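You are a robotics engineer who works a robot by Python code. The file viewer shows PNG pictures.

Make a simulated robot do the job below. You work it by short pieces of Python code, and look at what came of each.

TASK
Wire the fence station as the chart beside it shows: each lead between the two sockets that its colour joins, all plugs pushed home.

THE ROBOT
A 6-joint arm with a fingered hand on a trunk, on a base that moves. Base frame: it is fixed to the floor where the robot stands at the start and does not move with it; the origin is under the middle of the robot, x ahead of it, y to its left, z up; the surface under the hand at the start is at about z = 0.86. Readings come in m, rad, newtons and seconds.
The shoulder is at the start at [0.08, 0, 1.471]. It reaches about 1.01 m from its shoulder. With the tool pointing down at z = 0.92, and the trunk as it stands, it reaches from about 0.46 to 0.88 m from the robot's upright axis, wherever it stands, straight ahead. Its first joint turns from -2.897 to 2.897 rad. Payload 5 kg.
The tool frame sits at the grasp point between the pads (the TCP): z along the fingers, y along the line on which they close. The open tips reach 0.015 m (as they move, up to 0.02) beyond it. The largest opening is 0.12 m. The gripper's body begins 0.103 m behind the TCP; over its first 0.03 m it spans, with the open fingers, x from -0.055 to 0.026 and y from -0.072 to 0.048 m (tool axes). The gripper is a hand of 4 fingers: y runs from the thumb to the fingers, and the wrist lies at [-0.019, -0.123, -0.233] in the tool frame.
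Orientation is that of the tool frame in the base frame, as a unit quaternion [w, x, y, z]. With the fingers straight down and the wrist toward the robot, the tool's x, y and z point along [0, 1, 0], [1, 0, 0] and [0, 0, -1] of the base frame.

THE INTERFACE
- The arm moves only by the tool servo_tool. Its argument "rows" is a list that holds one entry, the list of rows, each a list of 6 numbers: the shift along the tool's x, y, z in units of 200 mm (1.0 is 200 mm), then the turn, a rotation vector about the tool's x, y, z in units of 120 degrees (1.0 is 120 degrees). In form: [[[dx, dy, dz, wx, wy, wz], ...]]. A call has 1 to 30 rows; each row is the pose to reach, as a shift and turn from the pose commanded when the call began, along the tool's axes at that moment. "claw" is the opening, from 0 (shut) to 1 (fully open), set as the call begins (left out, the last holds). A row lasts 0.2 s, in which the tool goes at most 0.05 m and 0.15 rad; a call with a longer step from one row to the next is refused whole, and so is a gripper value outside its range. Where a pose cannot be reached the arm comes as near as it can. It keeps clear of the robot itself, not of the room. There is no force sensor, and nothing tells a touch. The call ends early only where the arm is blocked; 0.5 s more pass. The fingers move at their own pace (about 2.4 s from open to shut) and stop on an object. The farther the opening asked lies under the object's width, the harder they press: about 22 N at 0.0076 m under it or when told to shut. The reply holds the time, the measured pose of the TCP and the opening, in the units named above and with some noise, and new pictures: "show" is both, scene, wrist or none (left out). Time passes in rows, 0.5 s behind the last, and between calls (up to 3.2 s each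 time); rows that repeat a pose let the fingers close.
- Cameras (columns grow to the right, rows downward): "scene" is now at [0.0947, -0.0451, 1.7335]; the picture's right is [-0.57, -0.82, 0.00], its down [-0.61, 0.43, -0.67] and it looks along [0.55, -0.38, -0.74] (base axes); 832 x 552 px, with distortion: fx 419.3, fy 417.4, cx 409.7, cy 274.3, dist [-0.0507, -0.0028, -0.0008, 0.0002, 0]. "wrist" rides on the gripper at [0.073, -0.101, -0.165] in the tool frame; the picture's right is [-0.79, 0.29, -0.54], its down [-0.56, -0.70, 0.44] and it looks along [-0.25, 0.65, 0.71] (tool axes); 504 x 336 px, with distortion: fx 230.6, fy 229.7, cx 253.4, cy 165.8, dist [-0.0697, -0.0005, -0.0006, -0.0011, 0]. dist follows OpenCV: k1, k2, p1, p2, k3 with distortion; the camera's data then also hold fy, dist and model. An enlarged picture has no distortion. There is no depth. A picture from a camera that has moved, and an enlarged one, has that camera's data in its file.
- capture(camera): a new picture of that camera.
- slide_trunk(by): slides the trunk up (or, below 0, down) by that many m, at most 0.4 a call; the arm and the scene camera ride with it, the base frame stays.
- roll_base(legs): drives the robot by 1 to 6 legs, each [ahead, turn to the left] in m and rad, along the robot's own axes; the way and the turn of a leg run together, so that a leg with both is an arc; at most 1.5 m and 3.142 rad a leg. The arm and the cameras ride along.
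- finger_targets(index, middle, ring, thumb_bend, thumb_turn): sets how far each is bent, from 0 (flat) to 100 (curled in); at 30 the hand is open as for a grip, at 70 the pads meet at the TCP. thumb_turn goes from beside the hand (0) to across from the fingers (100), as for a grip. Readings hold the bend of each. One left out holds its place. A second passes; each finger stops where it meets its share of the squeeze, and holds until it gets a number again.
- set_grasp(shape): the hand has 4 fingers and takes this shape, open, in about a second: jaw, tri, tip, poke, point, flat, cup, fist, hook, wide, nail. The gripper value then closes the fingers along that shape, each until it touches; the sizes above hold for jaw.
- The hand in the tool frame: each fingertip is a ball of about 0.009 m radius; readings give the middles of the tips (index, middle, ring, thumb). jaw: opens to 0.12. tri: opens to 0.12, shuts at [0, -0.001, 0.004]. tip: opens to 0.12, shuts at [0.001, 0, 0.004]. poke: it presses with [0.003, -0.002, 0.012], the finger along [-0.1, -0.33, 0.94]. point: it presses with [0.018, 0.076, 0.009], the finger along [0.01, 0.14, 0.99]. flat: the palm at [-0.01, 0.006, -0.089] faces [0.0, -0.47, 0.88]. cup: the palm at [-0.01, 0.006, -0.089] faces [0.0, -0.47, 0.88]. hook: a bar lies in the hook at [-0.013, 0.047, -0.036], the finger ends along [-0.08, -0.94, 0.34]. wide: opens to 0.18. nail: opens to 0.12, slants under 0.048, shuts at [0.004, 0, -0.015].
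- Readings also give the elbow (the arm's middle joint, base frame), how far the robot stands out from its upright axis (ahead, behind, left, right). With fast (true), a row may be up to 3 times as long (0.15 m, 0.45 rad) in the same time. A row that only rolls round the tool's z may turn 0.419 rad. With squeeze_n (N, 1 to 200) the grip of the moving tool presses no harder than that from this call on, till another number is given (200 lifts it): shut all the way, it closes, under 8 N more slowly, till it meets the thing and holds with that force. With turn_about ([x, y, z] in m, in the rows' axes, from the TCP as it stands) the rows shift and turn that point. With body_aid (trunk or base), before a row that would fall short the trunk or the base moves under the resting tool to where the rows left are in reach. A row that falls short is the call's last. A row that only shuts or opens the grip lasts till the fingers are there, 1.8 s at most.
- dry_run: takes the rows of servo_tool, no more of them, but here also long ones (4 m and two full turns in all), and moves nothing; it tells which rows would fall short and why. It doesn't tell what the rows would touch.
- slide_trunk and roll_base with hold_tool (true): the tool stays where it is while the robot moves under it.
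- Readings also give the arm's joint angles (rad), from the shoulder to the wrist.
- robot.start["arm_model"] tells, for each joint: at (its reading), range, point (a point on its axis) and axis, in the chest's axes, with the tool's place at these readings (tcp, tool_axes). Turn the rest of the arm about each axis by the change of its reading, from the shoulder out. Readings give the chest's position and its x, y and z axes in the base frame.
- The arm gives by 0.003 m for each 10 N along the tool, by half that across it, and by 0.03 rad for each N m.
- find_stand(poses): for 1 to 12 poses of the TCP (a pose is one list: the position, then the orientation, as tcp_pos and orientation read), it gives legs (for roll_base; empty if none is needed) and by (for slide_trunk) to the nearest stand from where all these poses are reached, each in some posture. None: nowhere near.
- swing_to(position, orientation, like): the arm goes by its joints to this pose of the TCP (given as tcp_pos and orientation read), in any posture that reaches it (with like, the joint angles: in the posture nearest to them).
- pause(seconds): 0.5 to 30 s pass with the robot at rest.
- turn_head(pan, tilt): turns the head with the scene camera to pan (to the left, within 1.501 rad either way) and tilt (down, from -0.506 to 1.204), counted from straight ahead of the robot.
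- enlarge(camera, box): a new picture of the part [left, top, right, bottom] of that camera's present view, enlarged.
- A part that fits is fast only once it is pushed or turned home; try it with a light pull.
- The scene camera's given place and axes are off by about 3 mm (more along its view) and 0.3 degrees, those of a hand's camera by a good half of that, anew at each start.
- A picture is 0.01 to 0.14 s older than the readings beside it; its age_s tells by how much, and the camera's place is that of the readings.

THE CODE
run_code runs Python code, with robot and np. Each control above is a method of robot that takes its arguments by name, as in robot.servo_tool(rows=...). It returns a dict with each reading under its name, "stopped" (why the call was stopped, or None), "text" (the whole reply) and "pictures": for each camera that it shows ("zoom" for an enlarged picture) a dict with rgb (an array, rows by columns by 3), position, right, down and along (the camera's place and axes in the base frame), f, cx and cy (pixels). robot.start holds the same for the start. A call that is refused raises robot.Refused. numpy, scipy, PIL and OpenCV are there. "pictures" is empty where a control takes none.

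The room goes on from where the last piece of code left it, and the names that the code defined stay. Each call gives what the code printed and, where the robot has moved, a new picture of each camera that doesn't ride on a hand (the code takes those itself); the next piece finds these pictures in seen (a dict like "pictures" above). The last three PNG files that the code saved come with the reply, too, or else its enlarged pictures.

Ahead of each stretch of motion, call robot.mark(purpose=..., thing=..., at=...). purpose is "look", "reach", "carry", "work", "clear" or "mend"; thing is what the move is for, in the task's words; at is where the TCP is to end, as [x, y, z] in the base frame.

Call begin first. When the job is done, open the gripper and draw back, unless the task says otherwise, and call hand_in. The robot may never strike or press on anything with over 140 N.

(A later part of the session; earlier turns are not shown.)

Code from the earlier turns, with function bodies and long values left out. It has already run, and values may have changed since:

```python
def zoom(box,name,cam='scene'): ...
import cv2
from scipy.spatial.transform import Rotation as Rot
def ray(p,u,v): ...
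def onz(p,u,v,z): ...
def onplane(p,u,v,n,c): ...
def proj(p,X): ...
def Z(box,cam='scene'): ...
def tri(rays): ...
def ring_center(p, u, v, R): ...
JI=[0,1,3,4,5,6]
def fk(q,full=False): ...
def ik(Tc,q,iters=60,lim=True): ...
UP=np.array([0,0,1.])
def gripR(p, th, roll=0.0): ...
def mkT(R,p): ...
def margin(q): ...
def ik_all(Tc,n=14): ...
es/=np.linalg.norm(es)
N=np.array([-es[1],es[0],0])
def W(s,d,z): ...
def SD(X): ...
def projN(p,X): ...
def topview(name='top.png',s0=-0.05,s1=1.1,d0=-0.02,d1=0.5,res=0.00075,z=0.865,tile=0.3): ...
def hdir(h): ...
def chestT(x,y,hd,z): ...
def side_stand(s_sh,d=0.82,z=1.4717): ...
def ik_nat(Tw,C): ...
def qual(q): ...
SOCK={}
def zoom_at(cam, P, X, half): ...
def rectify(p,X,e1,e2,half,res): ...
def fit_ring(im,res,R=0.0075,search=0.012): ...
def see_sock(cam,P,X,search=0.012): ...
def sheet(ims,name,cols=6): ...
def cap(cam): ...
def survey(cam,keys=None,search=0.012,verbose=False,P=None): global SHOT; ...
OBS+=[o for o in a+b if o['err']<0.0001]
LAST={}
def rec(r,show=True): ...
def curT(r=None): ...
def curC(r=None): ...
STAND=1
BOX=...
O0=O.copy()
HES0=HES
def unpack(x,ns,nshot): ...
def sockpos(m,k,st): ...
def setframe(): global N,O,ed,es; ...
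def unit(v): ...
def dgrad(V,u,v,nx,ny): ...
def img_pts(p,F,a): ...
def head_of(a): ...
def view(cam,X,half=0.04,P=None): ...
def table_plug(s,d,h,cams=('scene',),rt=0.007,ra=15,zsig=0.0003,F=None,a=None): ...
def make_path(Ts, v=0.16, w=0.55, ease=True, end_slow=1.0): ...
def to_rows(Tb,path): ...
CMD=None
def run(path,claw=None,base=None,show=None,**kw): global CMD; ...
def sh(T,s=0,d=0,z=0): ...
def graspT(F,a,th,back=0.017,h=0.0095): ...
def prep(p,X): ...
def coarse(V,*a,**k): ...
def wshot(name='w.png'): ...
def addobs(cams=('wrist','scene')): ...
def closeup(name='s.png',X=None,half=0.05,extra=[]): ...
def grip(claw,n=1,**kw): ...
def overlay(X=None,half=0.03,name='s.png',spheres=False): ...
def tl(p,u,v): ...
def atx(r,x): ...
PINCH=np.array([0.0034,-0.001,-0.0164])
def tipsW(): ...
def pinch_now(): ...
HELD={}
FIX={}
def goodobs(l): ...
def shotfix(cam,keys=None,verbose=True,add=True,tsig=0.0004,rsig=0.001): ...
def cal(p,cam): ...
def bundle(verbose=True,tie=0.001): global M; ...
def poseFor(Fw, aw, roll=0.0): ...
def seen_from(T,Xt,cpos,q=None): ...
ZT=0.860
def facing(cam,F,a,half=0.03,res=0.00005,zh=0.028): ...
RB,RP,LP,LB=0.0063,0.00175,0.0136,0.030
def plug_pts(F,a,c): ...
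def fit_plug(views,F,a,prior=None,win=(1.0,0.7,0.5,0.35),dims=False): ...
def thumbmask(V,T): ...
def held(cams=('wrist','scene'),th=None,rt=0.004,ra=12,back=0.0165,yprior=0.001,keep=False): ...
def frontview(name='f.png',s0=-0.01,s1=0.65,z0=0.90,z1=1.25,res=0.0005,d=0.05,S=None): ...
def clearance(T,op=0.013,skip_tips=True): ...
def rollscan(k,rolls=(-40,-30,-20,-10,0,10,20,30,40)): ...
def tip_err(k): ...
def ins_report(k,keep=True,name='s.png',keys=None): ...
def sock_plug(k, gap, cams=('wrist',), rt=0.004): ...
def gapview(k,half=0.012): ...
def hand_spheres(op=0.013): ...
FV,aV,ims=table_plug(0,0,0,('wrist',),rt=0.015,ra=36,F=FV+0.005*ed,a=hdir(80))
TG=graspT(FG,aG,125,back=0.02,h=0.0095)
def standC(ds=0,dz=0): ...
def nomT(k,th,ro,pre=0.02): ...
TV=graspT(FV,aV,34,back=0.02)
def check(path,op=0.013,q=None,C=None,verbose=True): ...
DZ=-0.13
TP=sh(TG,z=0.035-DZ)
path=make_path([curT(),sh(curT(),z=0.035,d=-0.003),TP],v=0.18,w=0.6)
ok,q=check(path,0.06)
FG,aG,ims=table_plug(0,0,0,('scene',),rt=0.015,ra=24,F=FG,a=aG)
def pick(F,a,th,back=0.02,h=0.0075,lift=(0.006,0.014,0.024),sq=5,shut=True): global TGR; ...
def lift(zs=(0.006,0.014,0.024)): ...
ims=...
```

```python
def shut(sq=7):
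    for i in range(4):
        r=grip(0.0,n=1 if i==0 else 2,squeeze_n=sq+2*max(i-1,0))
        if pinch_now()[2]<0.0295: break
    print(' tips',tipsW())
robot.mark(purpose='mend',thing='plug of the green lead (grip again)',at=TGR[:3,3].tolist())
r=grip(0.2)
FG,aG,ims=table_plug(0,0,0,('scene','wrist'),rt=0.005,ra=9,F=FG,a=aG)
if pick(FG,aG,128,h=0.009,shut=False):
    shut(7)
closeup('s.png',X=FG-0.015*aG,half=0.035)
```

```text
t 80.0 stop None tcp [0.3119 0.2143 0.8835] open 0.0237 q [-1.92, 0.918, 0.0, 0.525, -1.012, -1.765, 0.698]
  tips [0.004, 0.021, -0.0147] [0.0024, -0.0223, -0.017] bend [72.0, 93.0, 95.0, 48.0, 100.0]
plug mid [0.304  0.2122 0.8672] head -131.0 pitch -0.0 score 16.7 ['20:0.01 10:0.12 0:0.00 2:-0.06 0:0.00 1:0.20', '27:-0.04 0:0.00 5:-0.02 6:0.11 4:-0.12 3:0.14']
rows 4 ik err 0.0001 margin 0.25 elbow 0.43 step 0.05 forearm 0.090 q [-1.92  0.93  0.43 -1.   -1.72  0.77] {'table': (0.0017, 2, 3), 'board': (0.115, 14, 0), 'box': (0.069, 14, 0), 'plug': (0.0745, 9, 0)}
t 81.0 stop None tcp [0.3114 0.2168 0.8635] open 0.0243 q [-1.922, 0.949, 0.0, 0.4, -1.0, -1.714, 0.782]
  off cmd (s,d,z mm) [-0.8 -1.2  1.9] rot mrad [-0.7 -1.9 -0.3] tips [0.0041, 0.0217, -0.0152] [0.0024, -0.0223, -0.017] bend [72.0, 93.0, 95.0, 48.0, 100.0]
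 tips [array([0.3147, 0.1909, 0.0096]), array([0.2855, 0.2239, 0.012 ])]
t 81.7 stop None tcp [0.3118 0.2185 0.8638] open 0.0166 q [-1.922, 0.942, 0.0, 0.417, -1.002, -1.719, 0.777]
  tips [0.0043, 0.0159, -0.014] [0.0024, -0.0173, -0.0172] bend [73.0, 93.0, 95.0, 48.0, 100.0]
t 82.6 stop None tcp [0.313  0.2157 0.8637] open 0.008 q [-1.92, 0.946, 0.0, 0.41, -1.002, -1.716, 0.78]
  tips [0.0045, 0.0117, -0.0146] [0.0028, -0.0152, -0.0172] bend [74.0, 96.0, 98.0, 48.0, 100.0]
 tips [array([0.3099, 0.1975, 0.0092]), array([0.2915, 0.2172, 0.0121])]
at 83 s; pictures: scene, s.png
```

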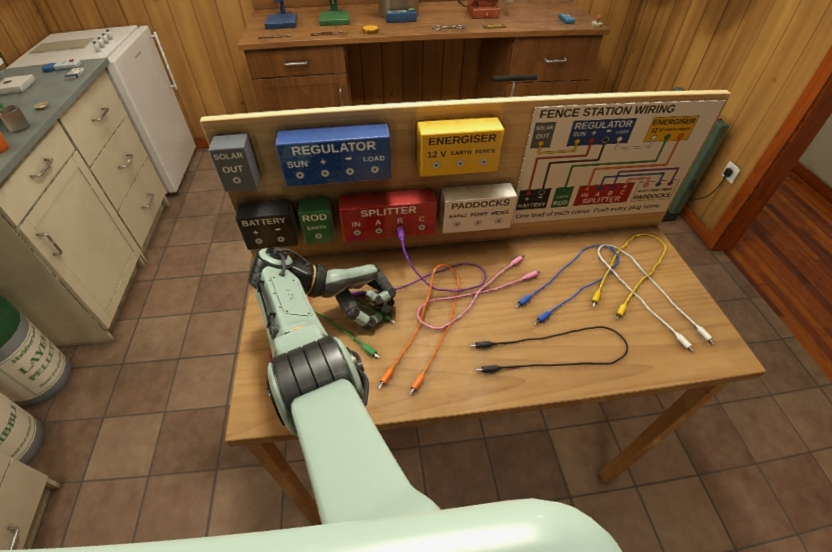

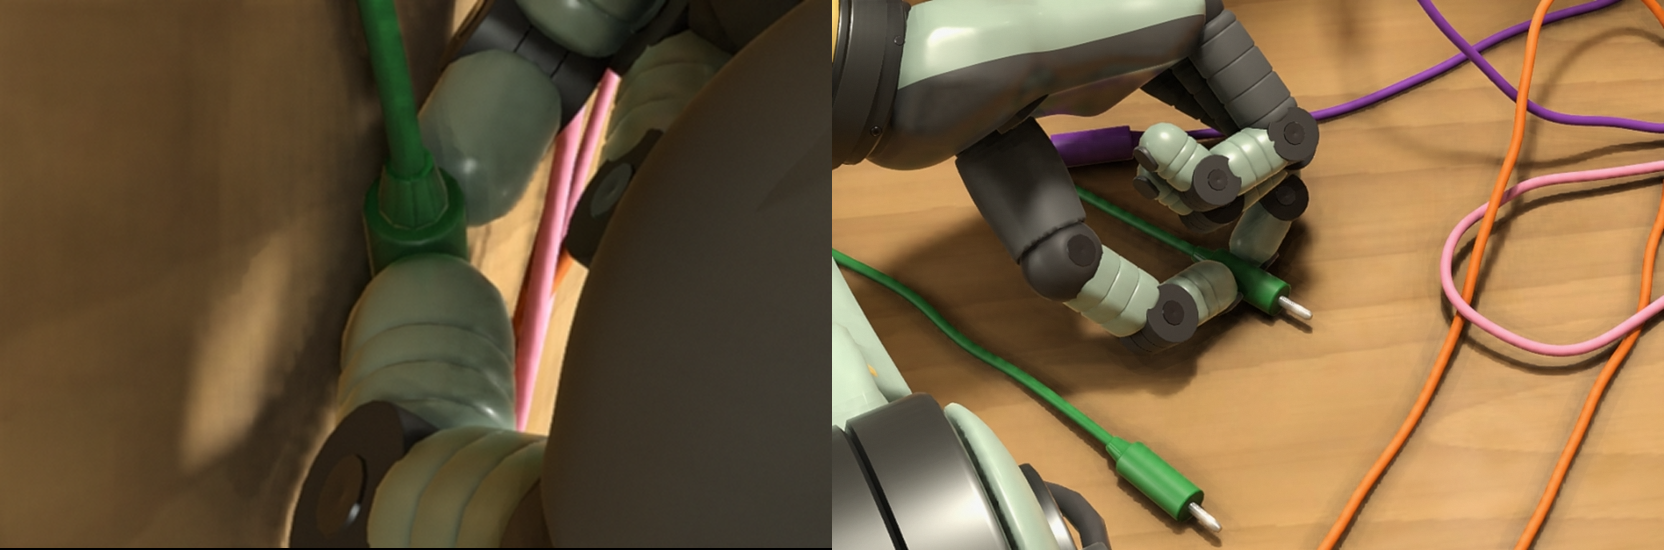

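```python
robot.mark(purpose='carry',thing='plug of the green lead',at=nomT('ROD',128,0,.04)[:3,3].tolist())
lift();shotfix('scene')
F,a,ims=held(('scene','wrist'),th=128,back=0.02);sheet(ims,'s.png')
```

```text
t 83.7 stop None tcp [0.3129 0.2181 0.8862] open 0.0071 q [-1.92, 0.887, 0.0, 0.599, -1.019, -1.784, 0.665]
  off cmd (s,d,z mm) [0.7 0.1 0.6] rot mrad [-1.3 -0.2  0. ] tips [0.0045, 0.0117, -0.0146] [0.0028, -0.0152, -0.0172] bend [74.0, 98.0, 100.0, 48.0, 100.0]
 fix scene ['OUT', 'SUN', 'R+', 'R-', 'LOAD', 'ROD', 'IN', 'A', 'C', '12V', 'EARTH', 'FENCE', 'MARES', 'PONY', 'HENS'] [-0.05  0.21  0.03 -0.09  0.12  0.01] rms 0.05
 first view only: tip [-15.9  -1.8  11.3] a [-0.679 -0.     0.734]
 held tip [-13.9  -0.6  12. ] a [-0.659  0.013  0.752] theta 131.2 front 19.0 off axis [4.  0.7 3.5] a.y 0.044 tips 27.1 ['15:-0.00 13:0.01 3:-0.05 6:0.01 0:0.00 3:-0.10', '11:0.01 0:0.00 3:0.11 0:0.00 2:-0.17 0:0.00']
at 84 s; pictures: scene, s.png
```

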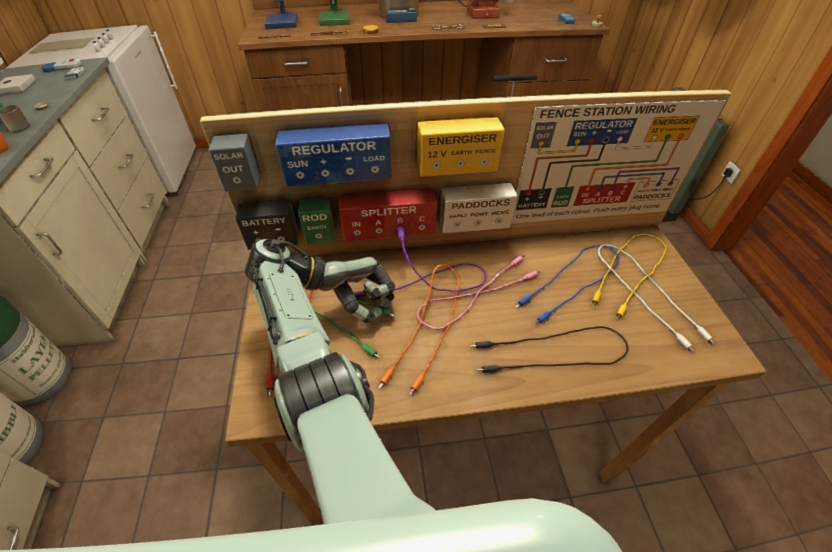

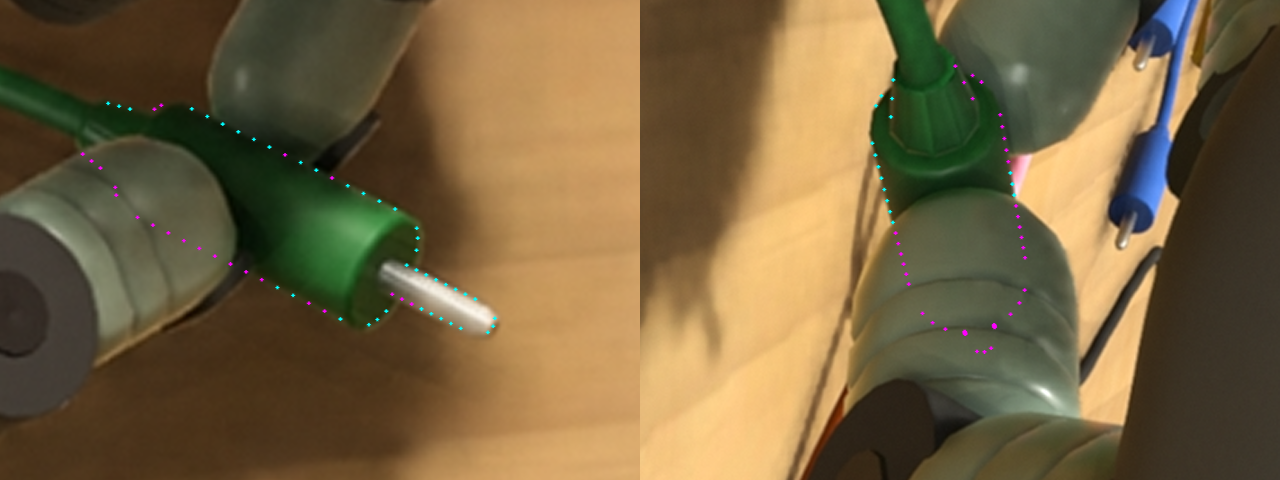

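```python
def occl(T):
    R=T[:3,:3];tp=np.array(LAST['fingertips'])
    th=tp[3];ix=tp[0];ip=th+[0,-.0257,-.0095];dip=ix+[0,.0165,-.0064];mc=np.array([.003,-.046,-.065]);pip=np.array([.008,.048,-.046])
    S=[(th+(ip-th)*t,.0108) for t in(0,.33,.66)]+[(ip+(mc-ip)*t,.0135) for t in(0,.25,.5,.75,1)]+[(ix+(dip-ix)*t,.0085) for t in(0,.5,1)]+[(dip+(pip-dip)*t,.010) for t in(.33,.66,1)]
    S+=[(h[:3],h[3]) for h in hand_spheres()[4:]]+[(np.array([-.033,-.008,-.068]),.009),(np.array([-.011,-.004,-.058]),.009)]
    return np.array([R@s+T[:3,3] for s,_ in S]),np.array([r for _,r in S])
def vis_pts(c,P,Sc,Sr):
    d=P-c;L=np.linalg.norm(d,axis=1);d=d/L[:,None];v=Sc-c;t=d@v.T
    perp=np.sqrt(np.maximum((v**2).sum(1)[None]-t**2,0))-Sr[None]
    perp[(t>L[:,None]+0.002)|(t<0.12)]=1
    return perp.min(1)
def thumbmask(V,T):
    Sc,Sr=occl(T);c=V['p']['position']
    def mask(u,v,L):
        P,_,_=plug_pts(T[:3,:3]@HELD['F']+T[:3,3],T[:3,:3]@HELD['a'],c);return vis_pts(c,P,Sc,Sr)>0
    return mask
def scene_vis(T,C=None):
    C=curC() if C is None else C;q=ik_nat(T,C)
    if q is None: return -1,0,0,-1
    Sc,Sr=occl(T);pts=fk(q,True)[1]@C[:3,:3].T+C[:3,3]
    Sc=np.vstack([Sc]+[pts[2]+(pts[4]-pts[2])*t for t in np.linspace(0,1,8)]);Sr=np.r_[Sr,[.052]*8]
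    c=SCAM;F=T[:3,:3]@HELD['F']+T[:3,3];a=T[:3,:3]@HELD['a']
    v=vis_pts(c,np.array([F+t*a for t in(0.013,0.007,0,-0.01,-0.02,-0.03,-0.037)]),Sc,Sr)
    wc=T[:3,:3]@[.073,-.101,-.165]+T[:3,3]
    return min(v[:2]),int((v>0).sum()),np.degrees(np.arccos(unit(c-F)@unit(wc-F))),qual(q)
SCAM=cap('scene')['position']
def midscan(k,hs,ros):
    for h in hs:
        print(h,*['ro%d: %.3f n%d ang%.0f ik%.2f |'%((ro,)+scene_vis(poseFor(SOCK[k]-(0.03+abs(h)*0.0007)*N,hdir(h),ro))) for ro in ros])
midscan('ROD',(-75,-60,-45,-30,-15,0),(-40,-20,0,20,40));rollscan('ROD',(-40,-20,0,20))
```

```text
-75 ro-40: -1.000 n0 ang0 ik-1.00 | ro-20: 0.015 n3 ang55 ik0.48 | ro0: 0.015 n4 ang57 ik0.65 | ro20: 0.017 n6 ang62 ik0.78 | ro40: 0.012 n3 ang71 ik0.77 |
-60 ro-40: 0.011 n5 ang47 ik0.41 | ro-20: 0.010 n3 ang44 ik0.56 | ro0: 0.012 n3 ang46 ik0.79 | ro20: 0.014 n5 ang53 ik0.87 | ro40: 0.001 n2 ang62 ik0.87 |
-45 ro-40: 0.001 n4 ang36 ik0.51 | ro-20: 0.003 n2 ang34 ik0.64 | ro0: 0.008 n3 ang37 ik0.89 | ro20: 0.008 n3 ang45 ik0.92 | ro40: -0.009 n0 ang55 ik0.96 |
-30 ro-40: -0.009 n2 ang26 ik0.56 | ro-20: -0.001 n1 ang25 ik0.70 | ro0: -0.028 n0 ang31 ik0.93 | ro20: -0.011 n0 ang40 ik0.93 | ro40: -0.014 n0 ang51 ik1.00 |
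-15 ro-40: -0.013 n2 ang17 ik0.60 | ro-20: -0.032 n0 ang20 ik0.71 | ro0: -0.032 n0 ang29 ik0.90 | ro20: -0.026 n0 ang40 ik1.03 | ro40: -0.019 n0 ang50 ik1.13 |
0 ro-40: -0.016 n0 ang14 ik0.62 | ro-20: -0.028 n0 ang23 ik0.68 | ro0: -0.020 n0 ang33 ik0.80 | ro20: -0.030 n0 ang43 ik0.92 | ro40: -0.011 n0 ang53 ik0.86 |
-40 cam [0.225 0.239 1.081] {'box': (0.0039, 7), 'plug': (0.1402, 11)} ik 0.69
-20 cam [0.26  0.239 1.059] {'box': (0.0043, 7), 'plug': (0.1259, 11)} ik 0.75
0 cam [0.286 0.239 1.025] {'box': (0.0039, 7), 'plug': (0.1161, 12)} ik 0.85
20 cam [0.298 0.239 0.985] {'box': (0.0039, 7), 'plug': (0.1007, 16)} ik 0.88
at 84 s; pictures: none, as the robot has not moved
```

```python
Tm=poseFor(SOCK['ROD']-0.058*N-0.01*es,hdir(-48),0)
Tv=poseFor(W(.29,.25,.905),hdir(-108),0)
path=make_path([curT(),Tv,Tm]);ok,q=check(path,0.008)
if ok: r=run(path)
shotfix('scene');shotfix('wrist')
F,a,ims=held(('wrist','scene'),rt=0.003,ra=12,back=0.019,yprior=0.002);wshot();sheet(ims,'s.png')
```

```text
rows 16 ik err 0.0001 margin 0.20 elbow 0.71 step 0.20 forearm 0.108 q [-1.95  0.55  1.51 -0.42 -1.12 -0.65] {'table': (0.0271, 2, 0), 'board': (0.08, 7, 15), 'box': (0.0349, 7, 15), 'plug': (0.0813, 9, 0)}
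t 87.3 stop None tcp [0.162  0.1108 0.9668] open 0.0055 q [-1.955, 0.545, 0.0, 1.508, -0.421, -1.115, -0.648]
  off cmd (s,d,z mm) [-1.9  0.3 -0.3] rot mrad [-5.6 -3.3  2.8] tips [0.0042, 0.0105, -0.015] [0.0028, -0.0152, -0.0172] bend [74.0, 100.0, 100.0, 48.0, 100.0]
 fix scene ['OUT', 'SUN', 'R+', 'R-', 'LOAD', 'ROD', 'IN', 'A', 'C', '12V', 'EARTH', 'FENCE', 'MARES', 'PONY', 'HENS'] [-0.08  0.2   0.01 -0.02  0.12 -0.09] rms 0.05
 fix wrist ['OUT', 'R-', 'B+', 'IN', 'A'] [ 0.03  0.92  0.31 -0.41 -0.27 -2.07] rms 0.05
 first view only: tip [-16.3  -2.6  13.1] a [-0.676 -0.029  0.736]
 held tip [-16.7  -0.3  15.3] a [-0.667 -0.005  0.745] theta 131.9 front 23.3 off axis [4.4 2.2 4. ] a.y 0.023 tips 25.8 ['15:0.08 0:0.00 3:0.07 0:0.00 4:0.02 0:0.00', '9:0.11 16:0.09 0:0.00 6:0.08 0:0.00 3:-0.11']
at 87 s; pictures: scene, w.png, s.png
```

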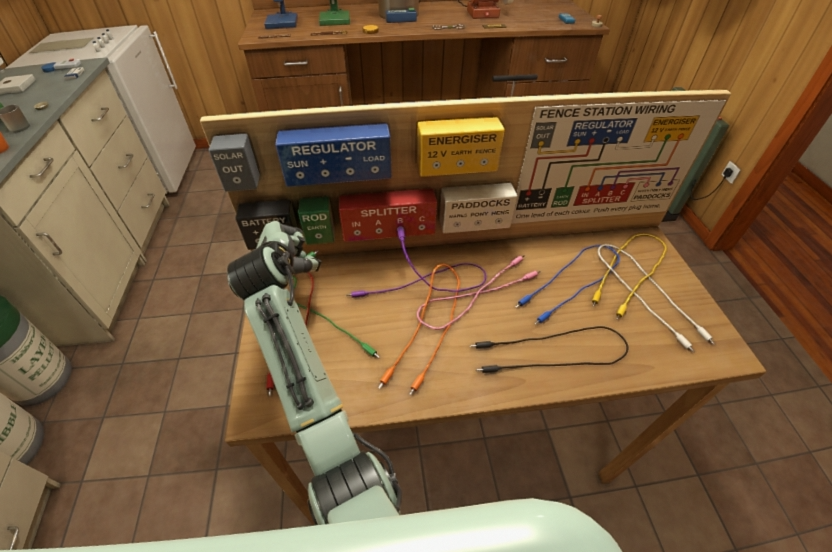

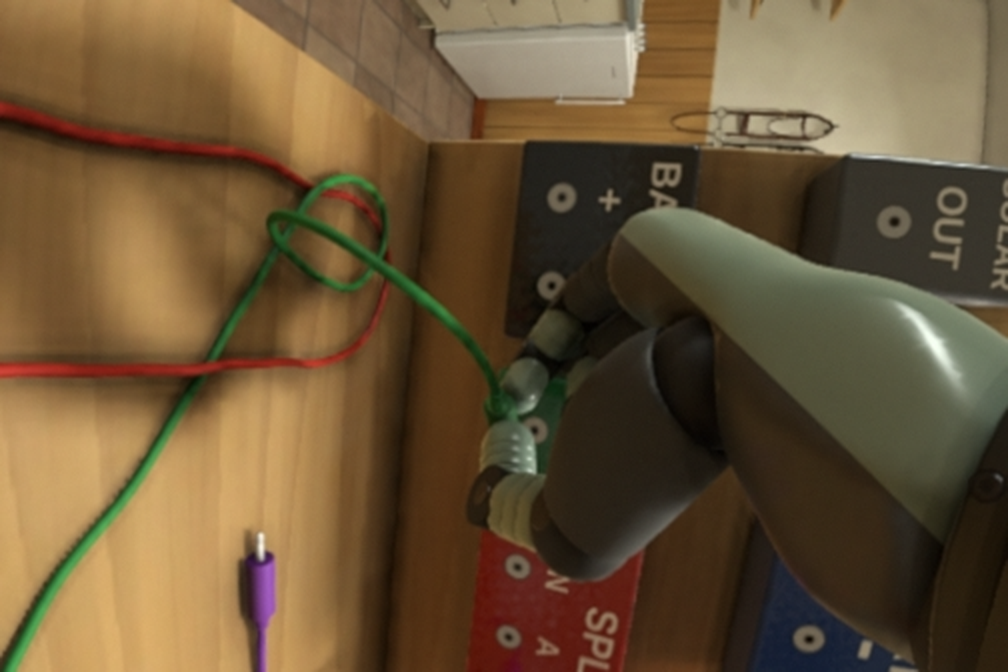

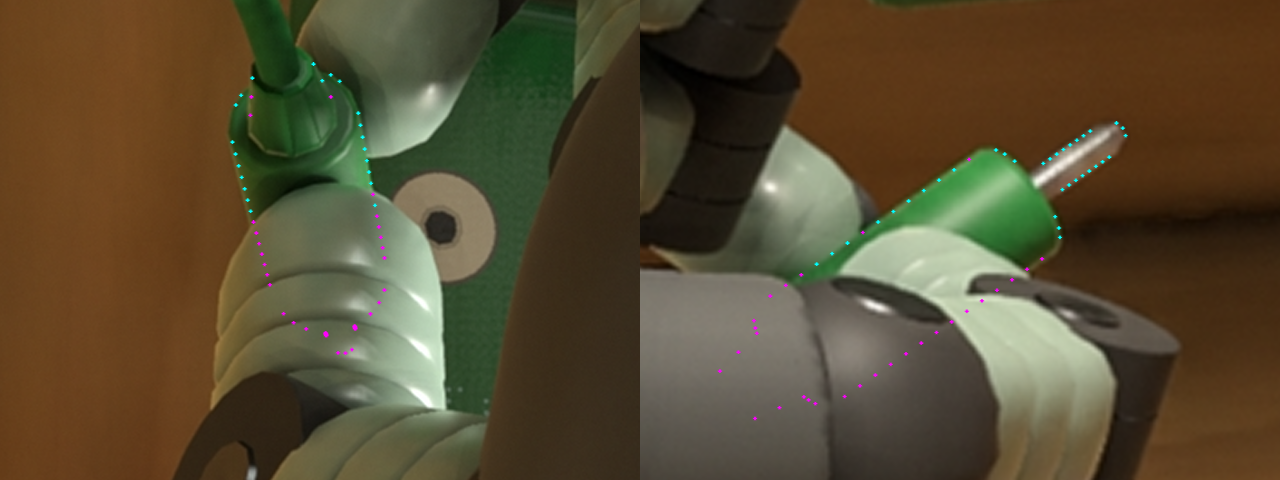

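```python
def bundle(verbose=True,tie=0.001,fs=0.004,ts=0.0005):
    global M
    ns=STAND+1;shots=sorted({o['shot'] for o in OBS});si={s:i for i,s in enumerate(shots)};n0=24+3*ns
    isw=np.array([o['cam']=='wrist' for o in OBS]);Ri=np.array([np.linalg.inv(o['R']) for o in OBS]);pos=np.array([o['pos'] for o in OBS]);xy=np.array([o['xy'] for o in OBS])
    bi=np.array([BOX[o['k']] for o in OBS]);st=np.array([o['stand'] for o in OBS]);sx=np.array([si[o['shot']] for o in OBS])
    up=lambda x:dict(scene=x[0:6],wrist=x[6:12],box=x[12:19],sp=x[19],z=x[20:22],f=x[22:24],st=x[24:n0].reshape(ns,3),sh=x[n0:].reshape(-1,6))
    x=np.r_[np.zeros(12),[.048,.168,.433,.048,.178,.263,.488],.048,.970,1.130,0,0,np.zeros(3*ns+6*len(shots))]
    def res(x):
        m=up(x);a=HES0+m['st'][st,2];e=np.c_[np.cos(a),np.sin(a),0*a];n=np.c_[-np.sin(a),np.cos(a),0*a]
        X=O0+0.3*np.array([np.cos(HES0),np.sin(HES0),0])+np.c_[m['st'][st,:2],0*a]+(m['box'][bi[:,0]]+bi[:,1]*m['sp']-0.3)[:,None]*e-0.05*n+m['z'][bi[:,2]][:,None]*UP
        cp=np.where(isw[:,None],m['wrist'],m['scene'])+m['sh'][sx]
        xc=np.einsum('nij,nj->ni',Ri,X-pos)-cp[:,3:];xc=xc-np.cross(cp[:,:3],xc)
        return np.r_[((xc[:,:2]*(1+m['f'][isw.astype(int)])[:,None]-xy*xc[:,2:])/0.00008).ravel(),m['scene']/[.004,.004,.004,.003,.003,.006],m['wrist']/[.0025,.0025,.0025,.0017,.0017,.003],m['f']/fs,
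            (m['box'][0]-0.048)/1e-4,(m['sp']-0.048)/2e-5,(m['sh']/[.001,.001,.001,ts,ts,ts]).ravel(),(np.diff(m['st'],axis=0)/tie).ravel()]
    no=2*len(OBS)
    for it in range(5):
        r0=res(x);J=np.array([(res(x+1e-6*e)-r0)/1e-6 for e in np.eye(len(x))]).T if it<2 else J
        w=np.ones(len(r0))
        if it>0: w[:no]=1/np.sqrt(1+(r0[:no]/2.5)**2)
        H=(J*w[:,None]).T@(J*w[:,None]);x=x-np.linalg.solve(H,(J*w[:,None]).T@(r0*w))
    M=up(x);M['shots']=shots
    if verbose:
        sd=up(np.sqrt(np.diag(np.linalg.inv(H))))
        for k in ('scene','wrist','z','f'):print(k,np.round(M[k]*1e3,2).tolist(),'+-',np.round(sd[k]*1e3,2).tolist())
        print('stand',np.round(M['st'][-1]*1e3,2),np.round(sd['st'][-1]*1e3,2),'rms mm %.3f'%(np.sqrt(np.mean(res(x)[:no]**2))*0.08),'shots',np.round(np.sqrt(np.mean(M['sh']**2,0))*1e3,2))
    for k in SOCK: SOCK[k]=sockpos(M,k,STAND)
    setframe();FIX.clear()
bundle(fs=1e-6);bundle(fs=0.006)
for s,x in zip(M['shots'],M['sh']):
    l=[o for o in OBS if o['shot']==s]
    if l[0]['cam']=='wrist': print(s,len(l),np.round(x*1e3,2),np.round(SD(l[0]['pos']),2))
```

```text
scene [2.64, 0.25, 1.73, 1.16, -0.08, 10.01] +- [0.57, 0.72, 0.72, 0.64, 0.56, 0.56]
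wrist [-0.87, 1.64, -0.77, -0.87, -1.54, -0.99] +- [0.9, 0.53, 0.72, 0.27, 0.33, 0.37]
z [970.27, 1130.36] +- [0.34, 0.35]
f [-0.0, -0.0] +- [0.0, 0.0]
stand [ 0.66 -2.64  4.01] [0.32 0.31 0.89] rms mm 0.048 shots [0.35 0.41 0.36 0.22 0.39 0.34]
scene [2.8, 0.09, 1.66, 1.33, 0.1, 10.51] +- [0.58, 0.73, 0.72, 0.66, 0.58, 1.23]
wrist [-0.96, 1.51, -0.83, -0.85, -1.53, -0.7] +- [0.91, 0.54, 0.72, 0.27, 0.33, 0.45]
z [970.27, 1130.34] +- [0.34, 0.35]
f [-0.58, -1.59] +- [1.2, 1.33]
stand [ 0.62 -2.63  4.12] [0.33 0.31 0.89] rms mm 0.048 shots [0.33 0.39 0.36 0.23 0.39 0.33]
2 6 [-0.83 -0.93  0.02 -0.37  0.34  0.58] [0.11 0.44 1.14]
4 6 [ 0.11  0.11 -0.9   0.04 -0.43  0.28] [0.11 0.44 1.14]
5 4 [-0.28 -0.16  0.32 -0.27  0.41 -0.01] [0.28 0.22 1.08]
7 5 [ 0.63 -0.48 -0.51  0.22 -0.58 -0.11] [0.28 0.26 1.09]
9 7 [ 0.4  -0.2   0.08  0.45 -0.59  0.6 ] [0.27 0.22 1.05]
15 8 [-0.25  1.01  0.01 -0.31  1.07 -0.42] [0.34 0.15 1.14]
19 4 [ 0.41  0.03  0.73 -0.11 -0.53  0.15] [0.37 0.08 1.16]
22 3 [ 0.24  0.2   0.61  0.48 -0.17 -0.04] [0.11 0.2  0.93]
26 5 [-0.58  0.67 -0.51 -0.21  0.35 -1.05] [0.1  0.3  1.02]
at 87 s; pictures: none, as the robot has not moved
```

```python
def camT(p): return mkT(np.column_stack([p['right'],p['down'],p['along']]),p['position'])
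def trueT():
    P=cap('wrist');f=FIX.pop('wrist',None);A=camT(cal(P,'wrist'))
    if f is not None: FIX['wrist']=f
    return camT(cal(P,'wrist'))@np.linalg.inv(A)@curT()
def held(cams=('wrist','scene'),th=None,rt=0.004,ra=12,back=0.02,yprior=0.001,keep=False,rsig=None):
    T=trueT();R=T[:3,:3];c,y,w=pinch_now();cw=R@c+T[:3,3];yw=R@y
    if th is not None:
        at=np.array([np.cos(np.radians(th)),0,np.sin(np.radians(th))]);at=unit(at-y*(at@y));HELD.update(F=c+back*at+0.004*np.cross(at,y)*np.sign(at[0]),a=at)
    F0=F=R@HELD['F']+T[:3,3];a0=a=R@HELD['a']
    Vs=[v for v in(view(k,F-0.008*a,0.03) for k in cams) if v is not None]
    for V in Vs: V['mask']=thumbmask(V,T)
    vr=unit(F0-back*a0-Vs[0]['p']['position'])
    sc,F,a=coarse(Vs[0],F,a,yw,rt,ra) if rt>0 else (0,F,a)
    if keep: pr=lambda F,a:[((F-back*a-F0+back*a0)@vr)/0.0002,((a-a0)@yw)/0.02,((a-a0)@unit(vr-a0*(vr@a0)))/0.015]
    else: pr=lambda F,a:[((F-back*a-cw)@yw)/yprior,(a@yw)/0.04]
    F,a,ims,info=fit_plug(Vs[:1],F,a,pr)
    if len(Vs)>1:
        print(' first view only: tip',np.round(R.T@(F+LP*a-T[:3,3])*1e3,1),'a',np.round(R.T@a,3),info)
        F,a,ims,info=fit_plug(Vs,F,a,lambda F,a:np.array(pr(F,a))*0.5,win=(1.3,1.0,0.7,0.5,0.35))
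    HELD.update(F=R.T@(F-T[:3,3]),a=R.T@a);at=HELD['a'];off=HELD['F']-c
    print(' held tip',np.round((HELD['F']+LP*at)*1e3,1),'a',np.round(at,3),'theta %.1f'%np.degrees(np.arctan2(at[2],at[0])),'front %.1f'%(off@at*1e3),'off axis',np.round((off-at*(off@at))*1e3,1),'a.y %.3f'%(at@y),'tips %.1f'%(w*1e3),info)
    return F,a,ims
def tip_err(k):
    T=trueT();tip=T[:3,:3]@(HELD['F']+LP*HELD['a'])+T[:3,3];a=T[:3,:3]@HELD['a'];e=SD(tip)-SD(SOCK[k])
    print(' tip - socket (s,d,z) mm',np.round(e*1e3,2),'axis: right %.1f up %.1f deg'%(np.degrees(a@es),np.degrees(a[2])));return e
bundle(False,fs=1e-6,ts=0.0007)
shotfix('scene',add=False,tsig=0.0005);l=shotfix('wrist',add=False,tsig=0.001)
F,a,ims=held(('scene','wrist'),rt=0.002,ra=3,yprior=0.003)
T=trueT();z=cal(zoom_at('wrist',cap('wrist'),F-0.03*a,0.01),'wrist');n=unit(np.cross(a,unit(F-z['position'])))
im,g=rectify(z,F-LB*a,n,np.cross(a,n),0.012,0.00005);im=im.copy();cv2.circle(im,(240,240),126,(0,255,255),1,cv2.LINE_AA)
sheet(ims+[im],'s.png')
```

```text
fix scene ['OUT', 'SUN', 'R+', 'R-', 'LOAD', 'ROD', 'IN', 'A', 'C', '12V', 'EARTH', 'FENCE', 'MARES', 'PONY', 'HENS'] [-0.07  0.14 -0.12  0.02 -0.01 -0.05] rms 0.05
 fix wrist ['OUT', 'R-', 'B+', 'IN', 'A'] [-0.62  0.19 -0.69 -0.09  0.37 -1.16] rms 0.03
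 first view only: tip [-19.4  -3.8  10.8] a [-0.661 -0.009  0.75 ] ['9:0.09 14:0.03 0:0.00 6:0.02 0:0.00 3:-0.07']
 held tip [-19.5  -4.1  10.4] a [-0.66  -0.005  0.751] theta 131.3 front 21.5 off axis [ 0.2 -1.6  0.1] a.y 0.023 tips 25.8 ['9:0.11 14:0.04 0:0.00 6:0.03 0:0.00 3:-0.05', '1:-0.01 0:0.00 5:-0.11 0:0.00 0:0.00 0:0.00']
at 87 s; pictures: s.png
```

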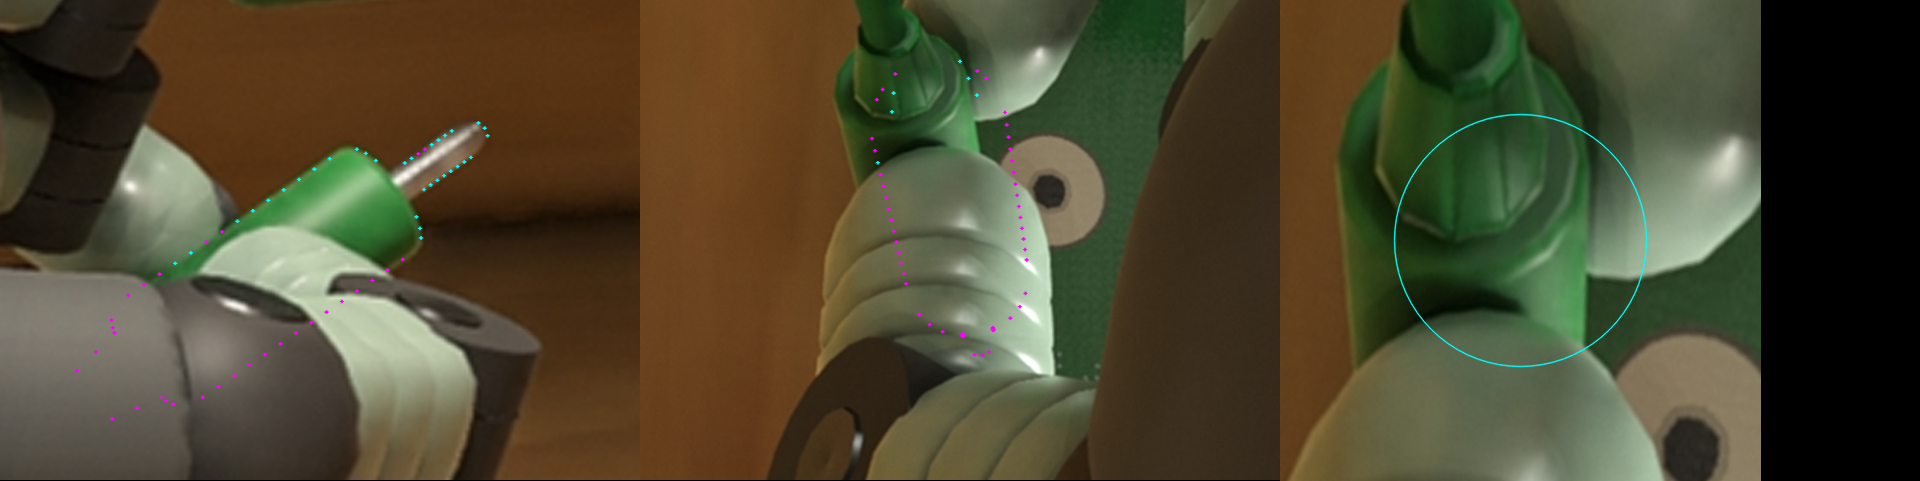

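```python
def score(V,F,a,key='c'):
    u,v,nx,ny,L=img_pts(V['p'],F,a);g=dgrad(dict(gx=V['gx'+key],gy=V['gy'+key]),u[None],v[None],nx[None],ny[None])[0]
    w=np.array([1,1,1,2,2,2.])[L]*V['vis'];return (np.minimum(g,30)*w).sum()/max(w.sum(),1)
def held(cams=('wrist','scene'),th=None,rt=0.004,ra=12,back=0.02,yprior=0.001,keep=False,rr=0.006):
    T=trueT();R=T[:3,:3];c,y,w=pinch_now();cw=R@c+T[:3,3];yw=R@y
    if th is not None:
        at=np.array([np.cos(np.radians(th)),0,np.sin(np.radians(th))]);at=unit(at-y*(at@y));HELD.update(F=c+back*at+0.0045*np.cross(at,y)*np.sign(at[0]),a=at)
    F0=F=R@HELD['F']+T[:3,3];a0=a=R@HELD['a']
    Vs=[v for v in(view(k,F-0.008*a,0.03) for k in cams) if v is not None]
    for V in Vs: V['mask']=thumbmask(V,T);V['vis']=V['mask'](None,None,None)
    c0=Vs[0]['p']['position'];vr=unit(F0-back*a0-c0)
    sc,F,a=coarse(Vs[0],F,a,vr if keep and abs(vr@a0)<0.5 else yw,rt,ra) if rt>0 else (0,F,a)
    if keep: pr=lambda F,a:[((F-back*a-F0+back*a0)@vr)/0.0002,((a-a0)@yw)/0.03,((a-a0)@unit(vr-a0*(vr@a0)))/0.02]
    else: pr=lambda F,a:[((F-back*a-cw)@yw)/yprior,(a@yw)/0.04]
    F,a,ims,info=fit_plug(Vs[:1],F,a,pr)
    if len(Vs)>1:
        print(' first view only: tip',np.round(R.T@(F+LP*a-T[:3,3])*1e3,1),'a',np.round(R.T@a,3),info)
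        best=(-1,);ax=unit(np.cross(a,vr));piv=F-(0.028 if abs(vr@a)>.5 else 0.015)*a;lv=(F-piv)@a
        for dr in np.arange(-rr,rr+1e-9,0.0004):
            for an in np.arange(-6,6.1,1.5):
                a2=Rot.from_rotvec(ax*np.radians(an)).apply(a);F2=piv+dr*unit(piv-c0)+lv*a2
                s=score(Vs[1],F2,a2,'')+score(Vs[1],F2,a2)-0.05*an**2*0.3
                if s>best[0]: best=(s,F2,a2,dr,an)
        F,a=best[1:3];print(' scene search: range %+.1f mm tilt %+.1f score %.1f'%(best[3]*1e3,best[4],best[0]))
        F,a,ims,info=fit_plug(Vs,F,a,lambda F,a:np.array(pr(F,a))*0.4,win=(0.8,0.6,0.5,0.35))
    HELD.update(F=R.T@(F-T[:3,3]),a=R.T@a);at=HELD['a'];off=HELD['F']-c
    print(' held tip',np.round((HELD['F']+LP*at)*1e3,1),'a',np.round(at,3),'theta %.1f'%np.degrees(np.arctan2(at[2],at[0])),'front %.1f'%(off@at*1e3),'off axis',np.round((off-at*(off@at))*1e3,1),'a.y %.3f'%(at@y),'tips %.1f'%(w*1e3),info)
    return F,a,ims
F,a,ims=held(th=131,rt=0.004,ra=6)
z=cal(zoom_at('wrist',cap('wrist'),F-0.03*a,0.01),'wrist');n=unit(np.cross(a,unit(F-z['position'])))
im,g=rectify(z,F-LB*a,n,np.cross(a,n),0.012,0.00005);im=im.copy();cv2.circle(im,(240,240),126,(0,255,255),1,cv2.LINE_AA)
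sheet(ims+[im],'s.png')
```

```text
first view only: tip [-15.6  -3.7  11.2] a [-0.668 -0.031  0.744] ['12:-0.02 0:0.00 4:0.02 0:0.00 4:0.01 0:0.00']
 scene search: range +6.0 mm tilt +3.0 score 52.7
 held tip [-17.5   0.5  15.8] a [-0.668 -0.012  0.744] theta 132.0 front 24.2 off axis [4.2 3.3 3.8] a.y 0.016 tips 25.8 ['13:0.06 0:0.00 4:-0.03 0:0.00 4:0.03 0:0.00', '11:0.07 16:0.07 0:0.00 6:0.06 0:0.00 2:-0.05']
at 87 s; pictures: s.png
```

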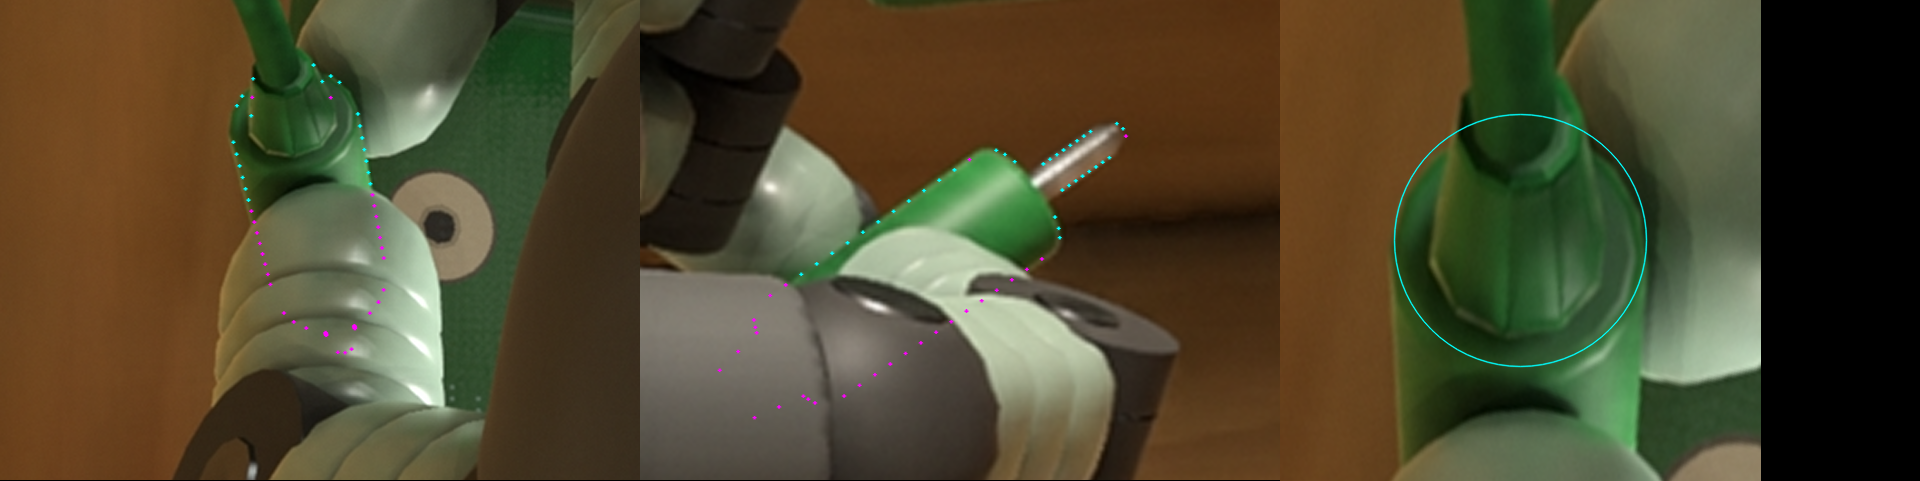

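```python
def overlay(half=0.025,name='s.png'):
    T=trueT();X=T[:3,:3]@PINCH+T[:3,3];ims=[]
    for c in('wrist','scene'):
        z=zoom_at(c,cap(c),X,half)
        if z is None: continue
        z=cal(z,c);k=900/z['rgb'].shape[1];im=cv2.resize(z['rgb'],None,fx=k,fy=k,interpolation=cv2.INTER_CUBIC)
        for t,rad in zip(LAST['fingertips'],(.0085,.0085,.0085,.0102)):
            u,v,d=projN(z,T[:3,:3]@np.array(t[:3])+T[:3,3]);cv2.circle(im,(int((u+.5)*k),int((v+.5)*k)),int(k*z['f']*rad/d),(255,0,0),1,cv2.LINE_AA)
        ims.append(im)
    sheet(ims,name,2)
print((trueT()[:3,3]-curT()[:3,3])*1e3,SD(cap('scene')['position']),LAST['chest position'],LAST['head pan, tilt'])
overlay()
```

```text
[-1.2223 -0.1138  0.3749] [0.2915 0.755  1.6024] [0.0517, -0.1146, 1.3387] [1.452, 0.838]
at 87 s; pictures: s.png
```

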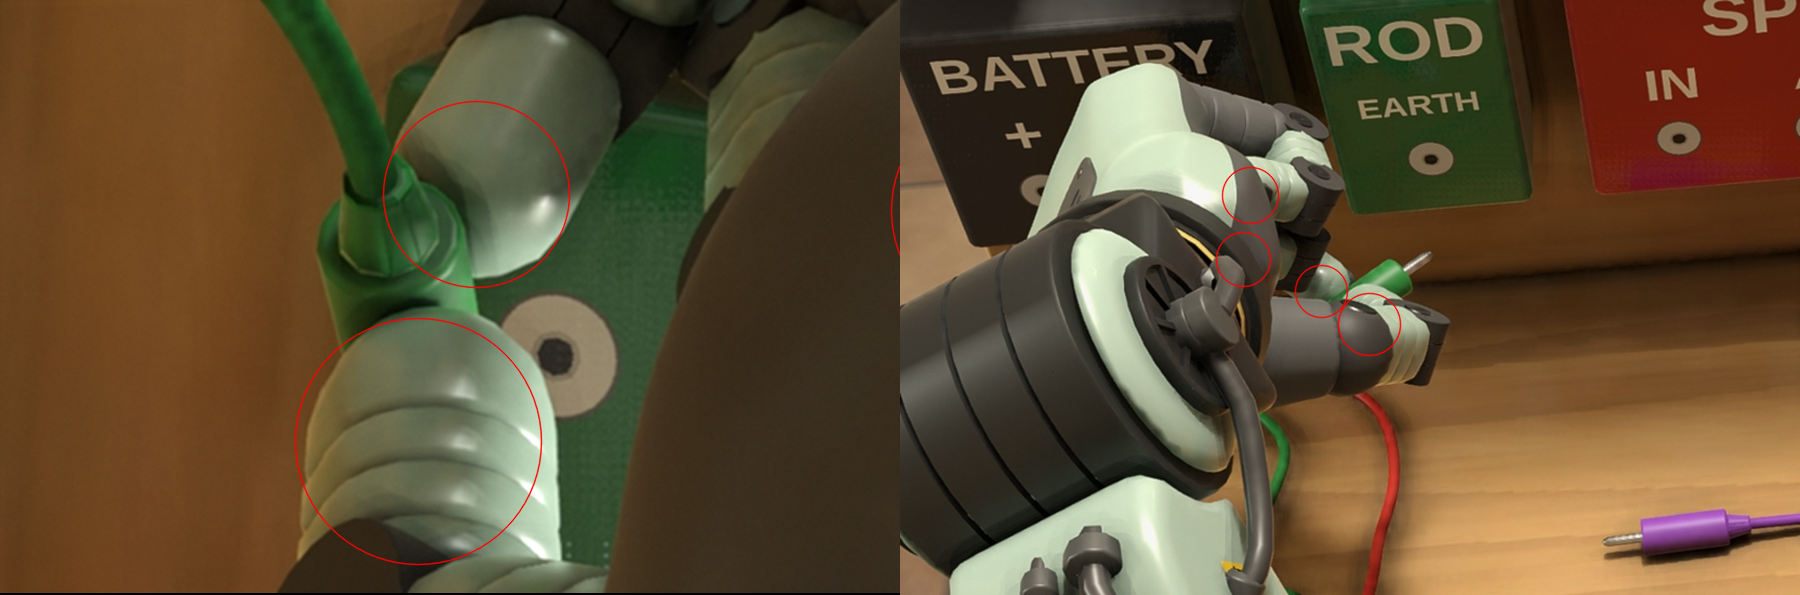

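```python
F1,a1,i1=table_plug(0,0,0,('scene',),rt=0.008,ra=15,F=FV,a=aV)
F2,a2,i2=table_plug(0,0,0,('wrist',),rt=0.005,ra=6,F=F1,a=a1)
F3,a3,i3=table_plug(0,0,0,('wrist','scene'),rt=0.002,ra=3,F=F1,a=a1,zsig=0.01)
FV,aV=F1,a1
for c in('wrist','scene'):
    P=cap(c);print(c,P['age_s'],P['position'])
r=robot.capture(camera='scene');print({k:r[k] for k in r if k not in('pictures',)})
sheet(i3,'s.png')
```

```text
plug mid [0.2516 0.1406 0.8664] head 92.4 pitch -0.1 score 20.7 ['17:0.17 16:-0.09 5:0.20 6:-0.00 2:0.11 2:-0.01']
plug mid [0.2518 0.1407 0.8667] head 91.9 pitch -0.7 score 21.8 ['10:0.22 14:0.01 6:0.00 6:-0.03 4:0.06 3:0.09']
plug mid [0.2517 0.1409 0.8669] head 92.5 pitch -0.3 score 21.7 ['14:0.24 13:-0.03 6:0.01 6:0.07 4:0.03 1:0.13', '20:0.21 16:-0.10 4:0.14 6:-0.06 2:0.12 2:0.16']
wrist 0.025 [ 0.6074 -0.0825  1.0202]
scene 0.034 [ 0.1191 -0.17    1.6024]
{'stopped': None, 'text': 'taken', 'taken': ''}
at 87 s; pictures: s.png
```

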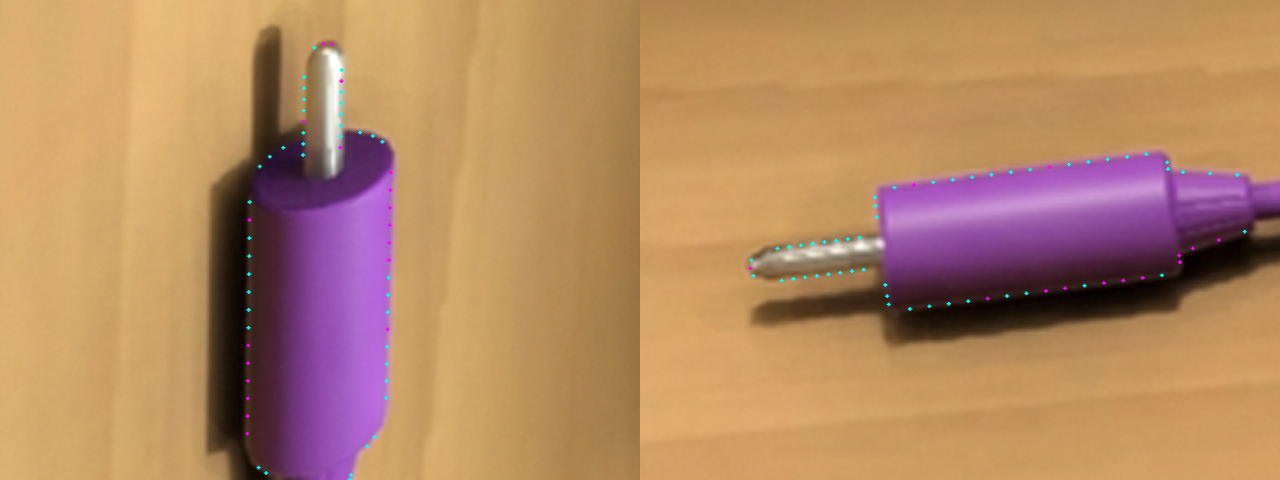

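```python
RB=0.0064
F,a,ims=held(rt=0.001,ra=1.5,yprior=0.004,rr=0.003)
def goto_pre(k,ro,stand=0.007,via=0.025,extra=[]):
    T1=poseFor(SOCK[k]-(LP+via)*N,N,ro);T2=poseFor(SOCK[k]-(LP+stand)*N,N,ro)
    path=make_path([curT()]+extra+[T1,T2],end_slow=1.5);ok,q=check(path,0.008)
    if ok: r=run(path)
    return ok
robot.mark(purpose='carry',thing='plug of the green lead, to the ROD socket',at=poseFor(SOCK['ROD']-0.02*N,N,-10)[:3,3].tolist())
if goto_pre('ROD',-10):
    shotfix('wrist',tsig=0.001);F,a,ims=held(('wrist',),rt=0.002,ra=6,keep=True);e=tip_err('ROD');wshot();sheet(ims,'s.png')
```

```text
first view only: tip [-18.2   0.4  16.4] a [-0.675 -0.027  0.737] ['12:-0.00 0:0.00 2:0.05 0:0.00 4:0.00 0:0.00']
 scene search: range -1.0 mm tilt +1.5 score 49.1
 held tip [-17.2   1.1  16.3] a [-0.658  0.003  0.753] theta 131.2 front 24.4 off axis [4.3 3.4 3.8] a.y 0.031 tips 25.8 ['12:-0.02 0:0.00 5:-0.07 0:0.00 4:-0.02 0:0.00', '8:0.04 14:0.13 0:0.00 6:0.02 0:0.00 3:-0.00']
rows 12 ik err 0.0000 margin 0.71 elbow 1.41 step 0.15 forearm 0.125 q [-1.68  0.64  1.41  0.47 -1.27 -1.79] {'table': (0.104, 2, 9), 'board': (0.0764, 7, 11), 'box': (0.0309, 7, 11), 'plug': (0.1262, 11, 11)}
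t 90.2 stop None tcp [0.1805 0.0807 0.9692] open 0.0038 q [-1.676, 0.641, 0.0, 1.405, 0.468, -1.278, -1.784]
  off cmd (s,d,z mm) [1.2 0.1 0.9] rot mrad [ 5.5  5.  -1.7] tips [0.0059, 0.0079, -0.0168] [0.0025, -0.0115, -0.0182] bend [75.0, 98.0, 99.0, 49.0, 100.0]
 fix wrist ['IN'] [-0.    0.13 -0.09  0.79  0.08  0.09] rms 0.01
 held tip [-16.9   2.4  15.7] a [-0.634 -0.009  0.774] theta 129.3 front 25.4 off axis [3.6 4.5 3. ] a.y -0.063 tips 19.7 ['5:-0.01 0:0.00 0:0.00 0:0.00 2:-0.08 0:0.00']
 tip - socket (s,d,z) mm [-0.4   7.55  1.47] axis: right 1.2 up -2.0 deg
at 90 s; pictures: scene, w.png, s.png
```

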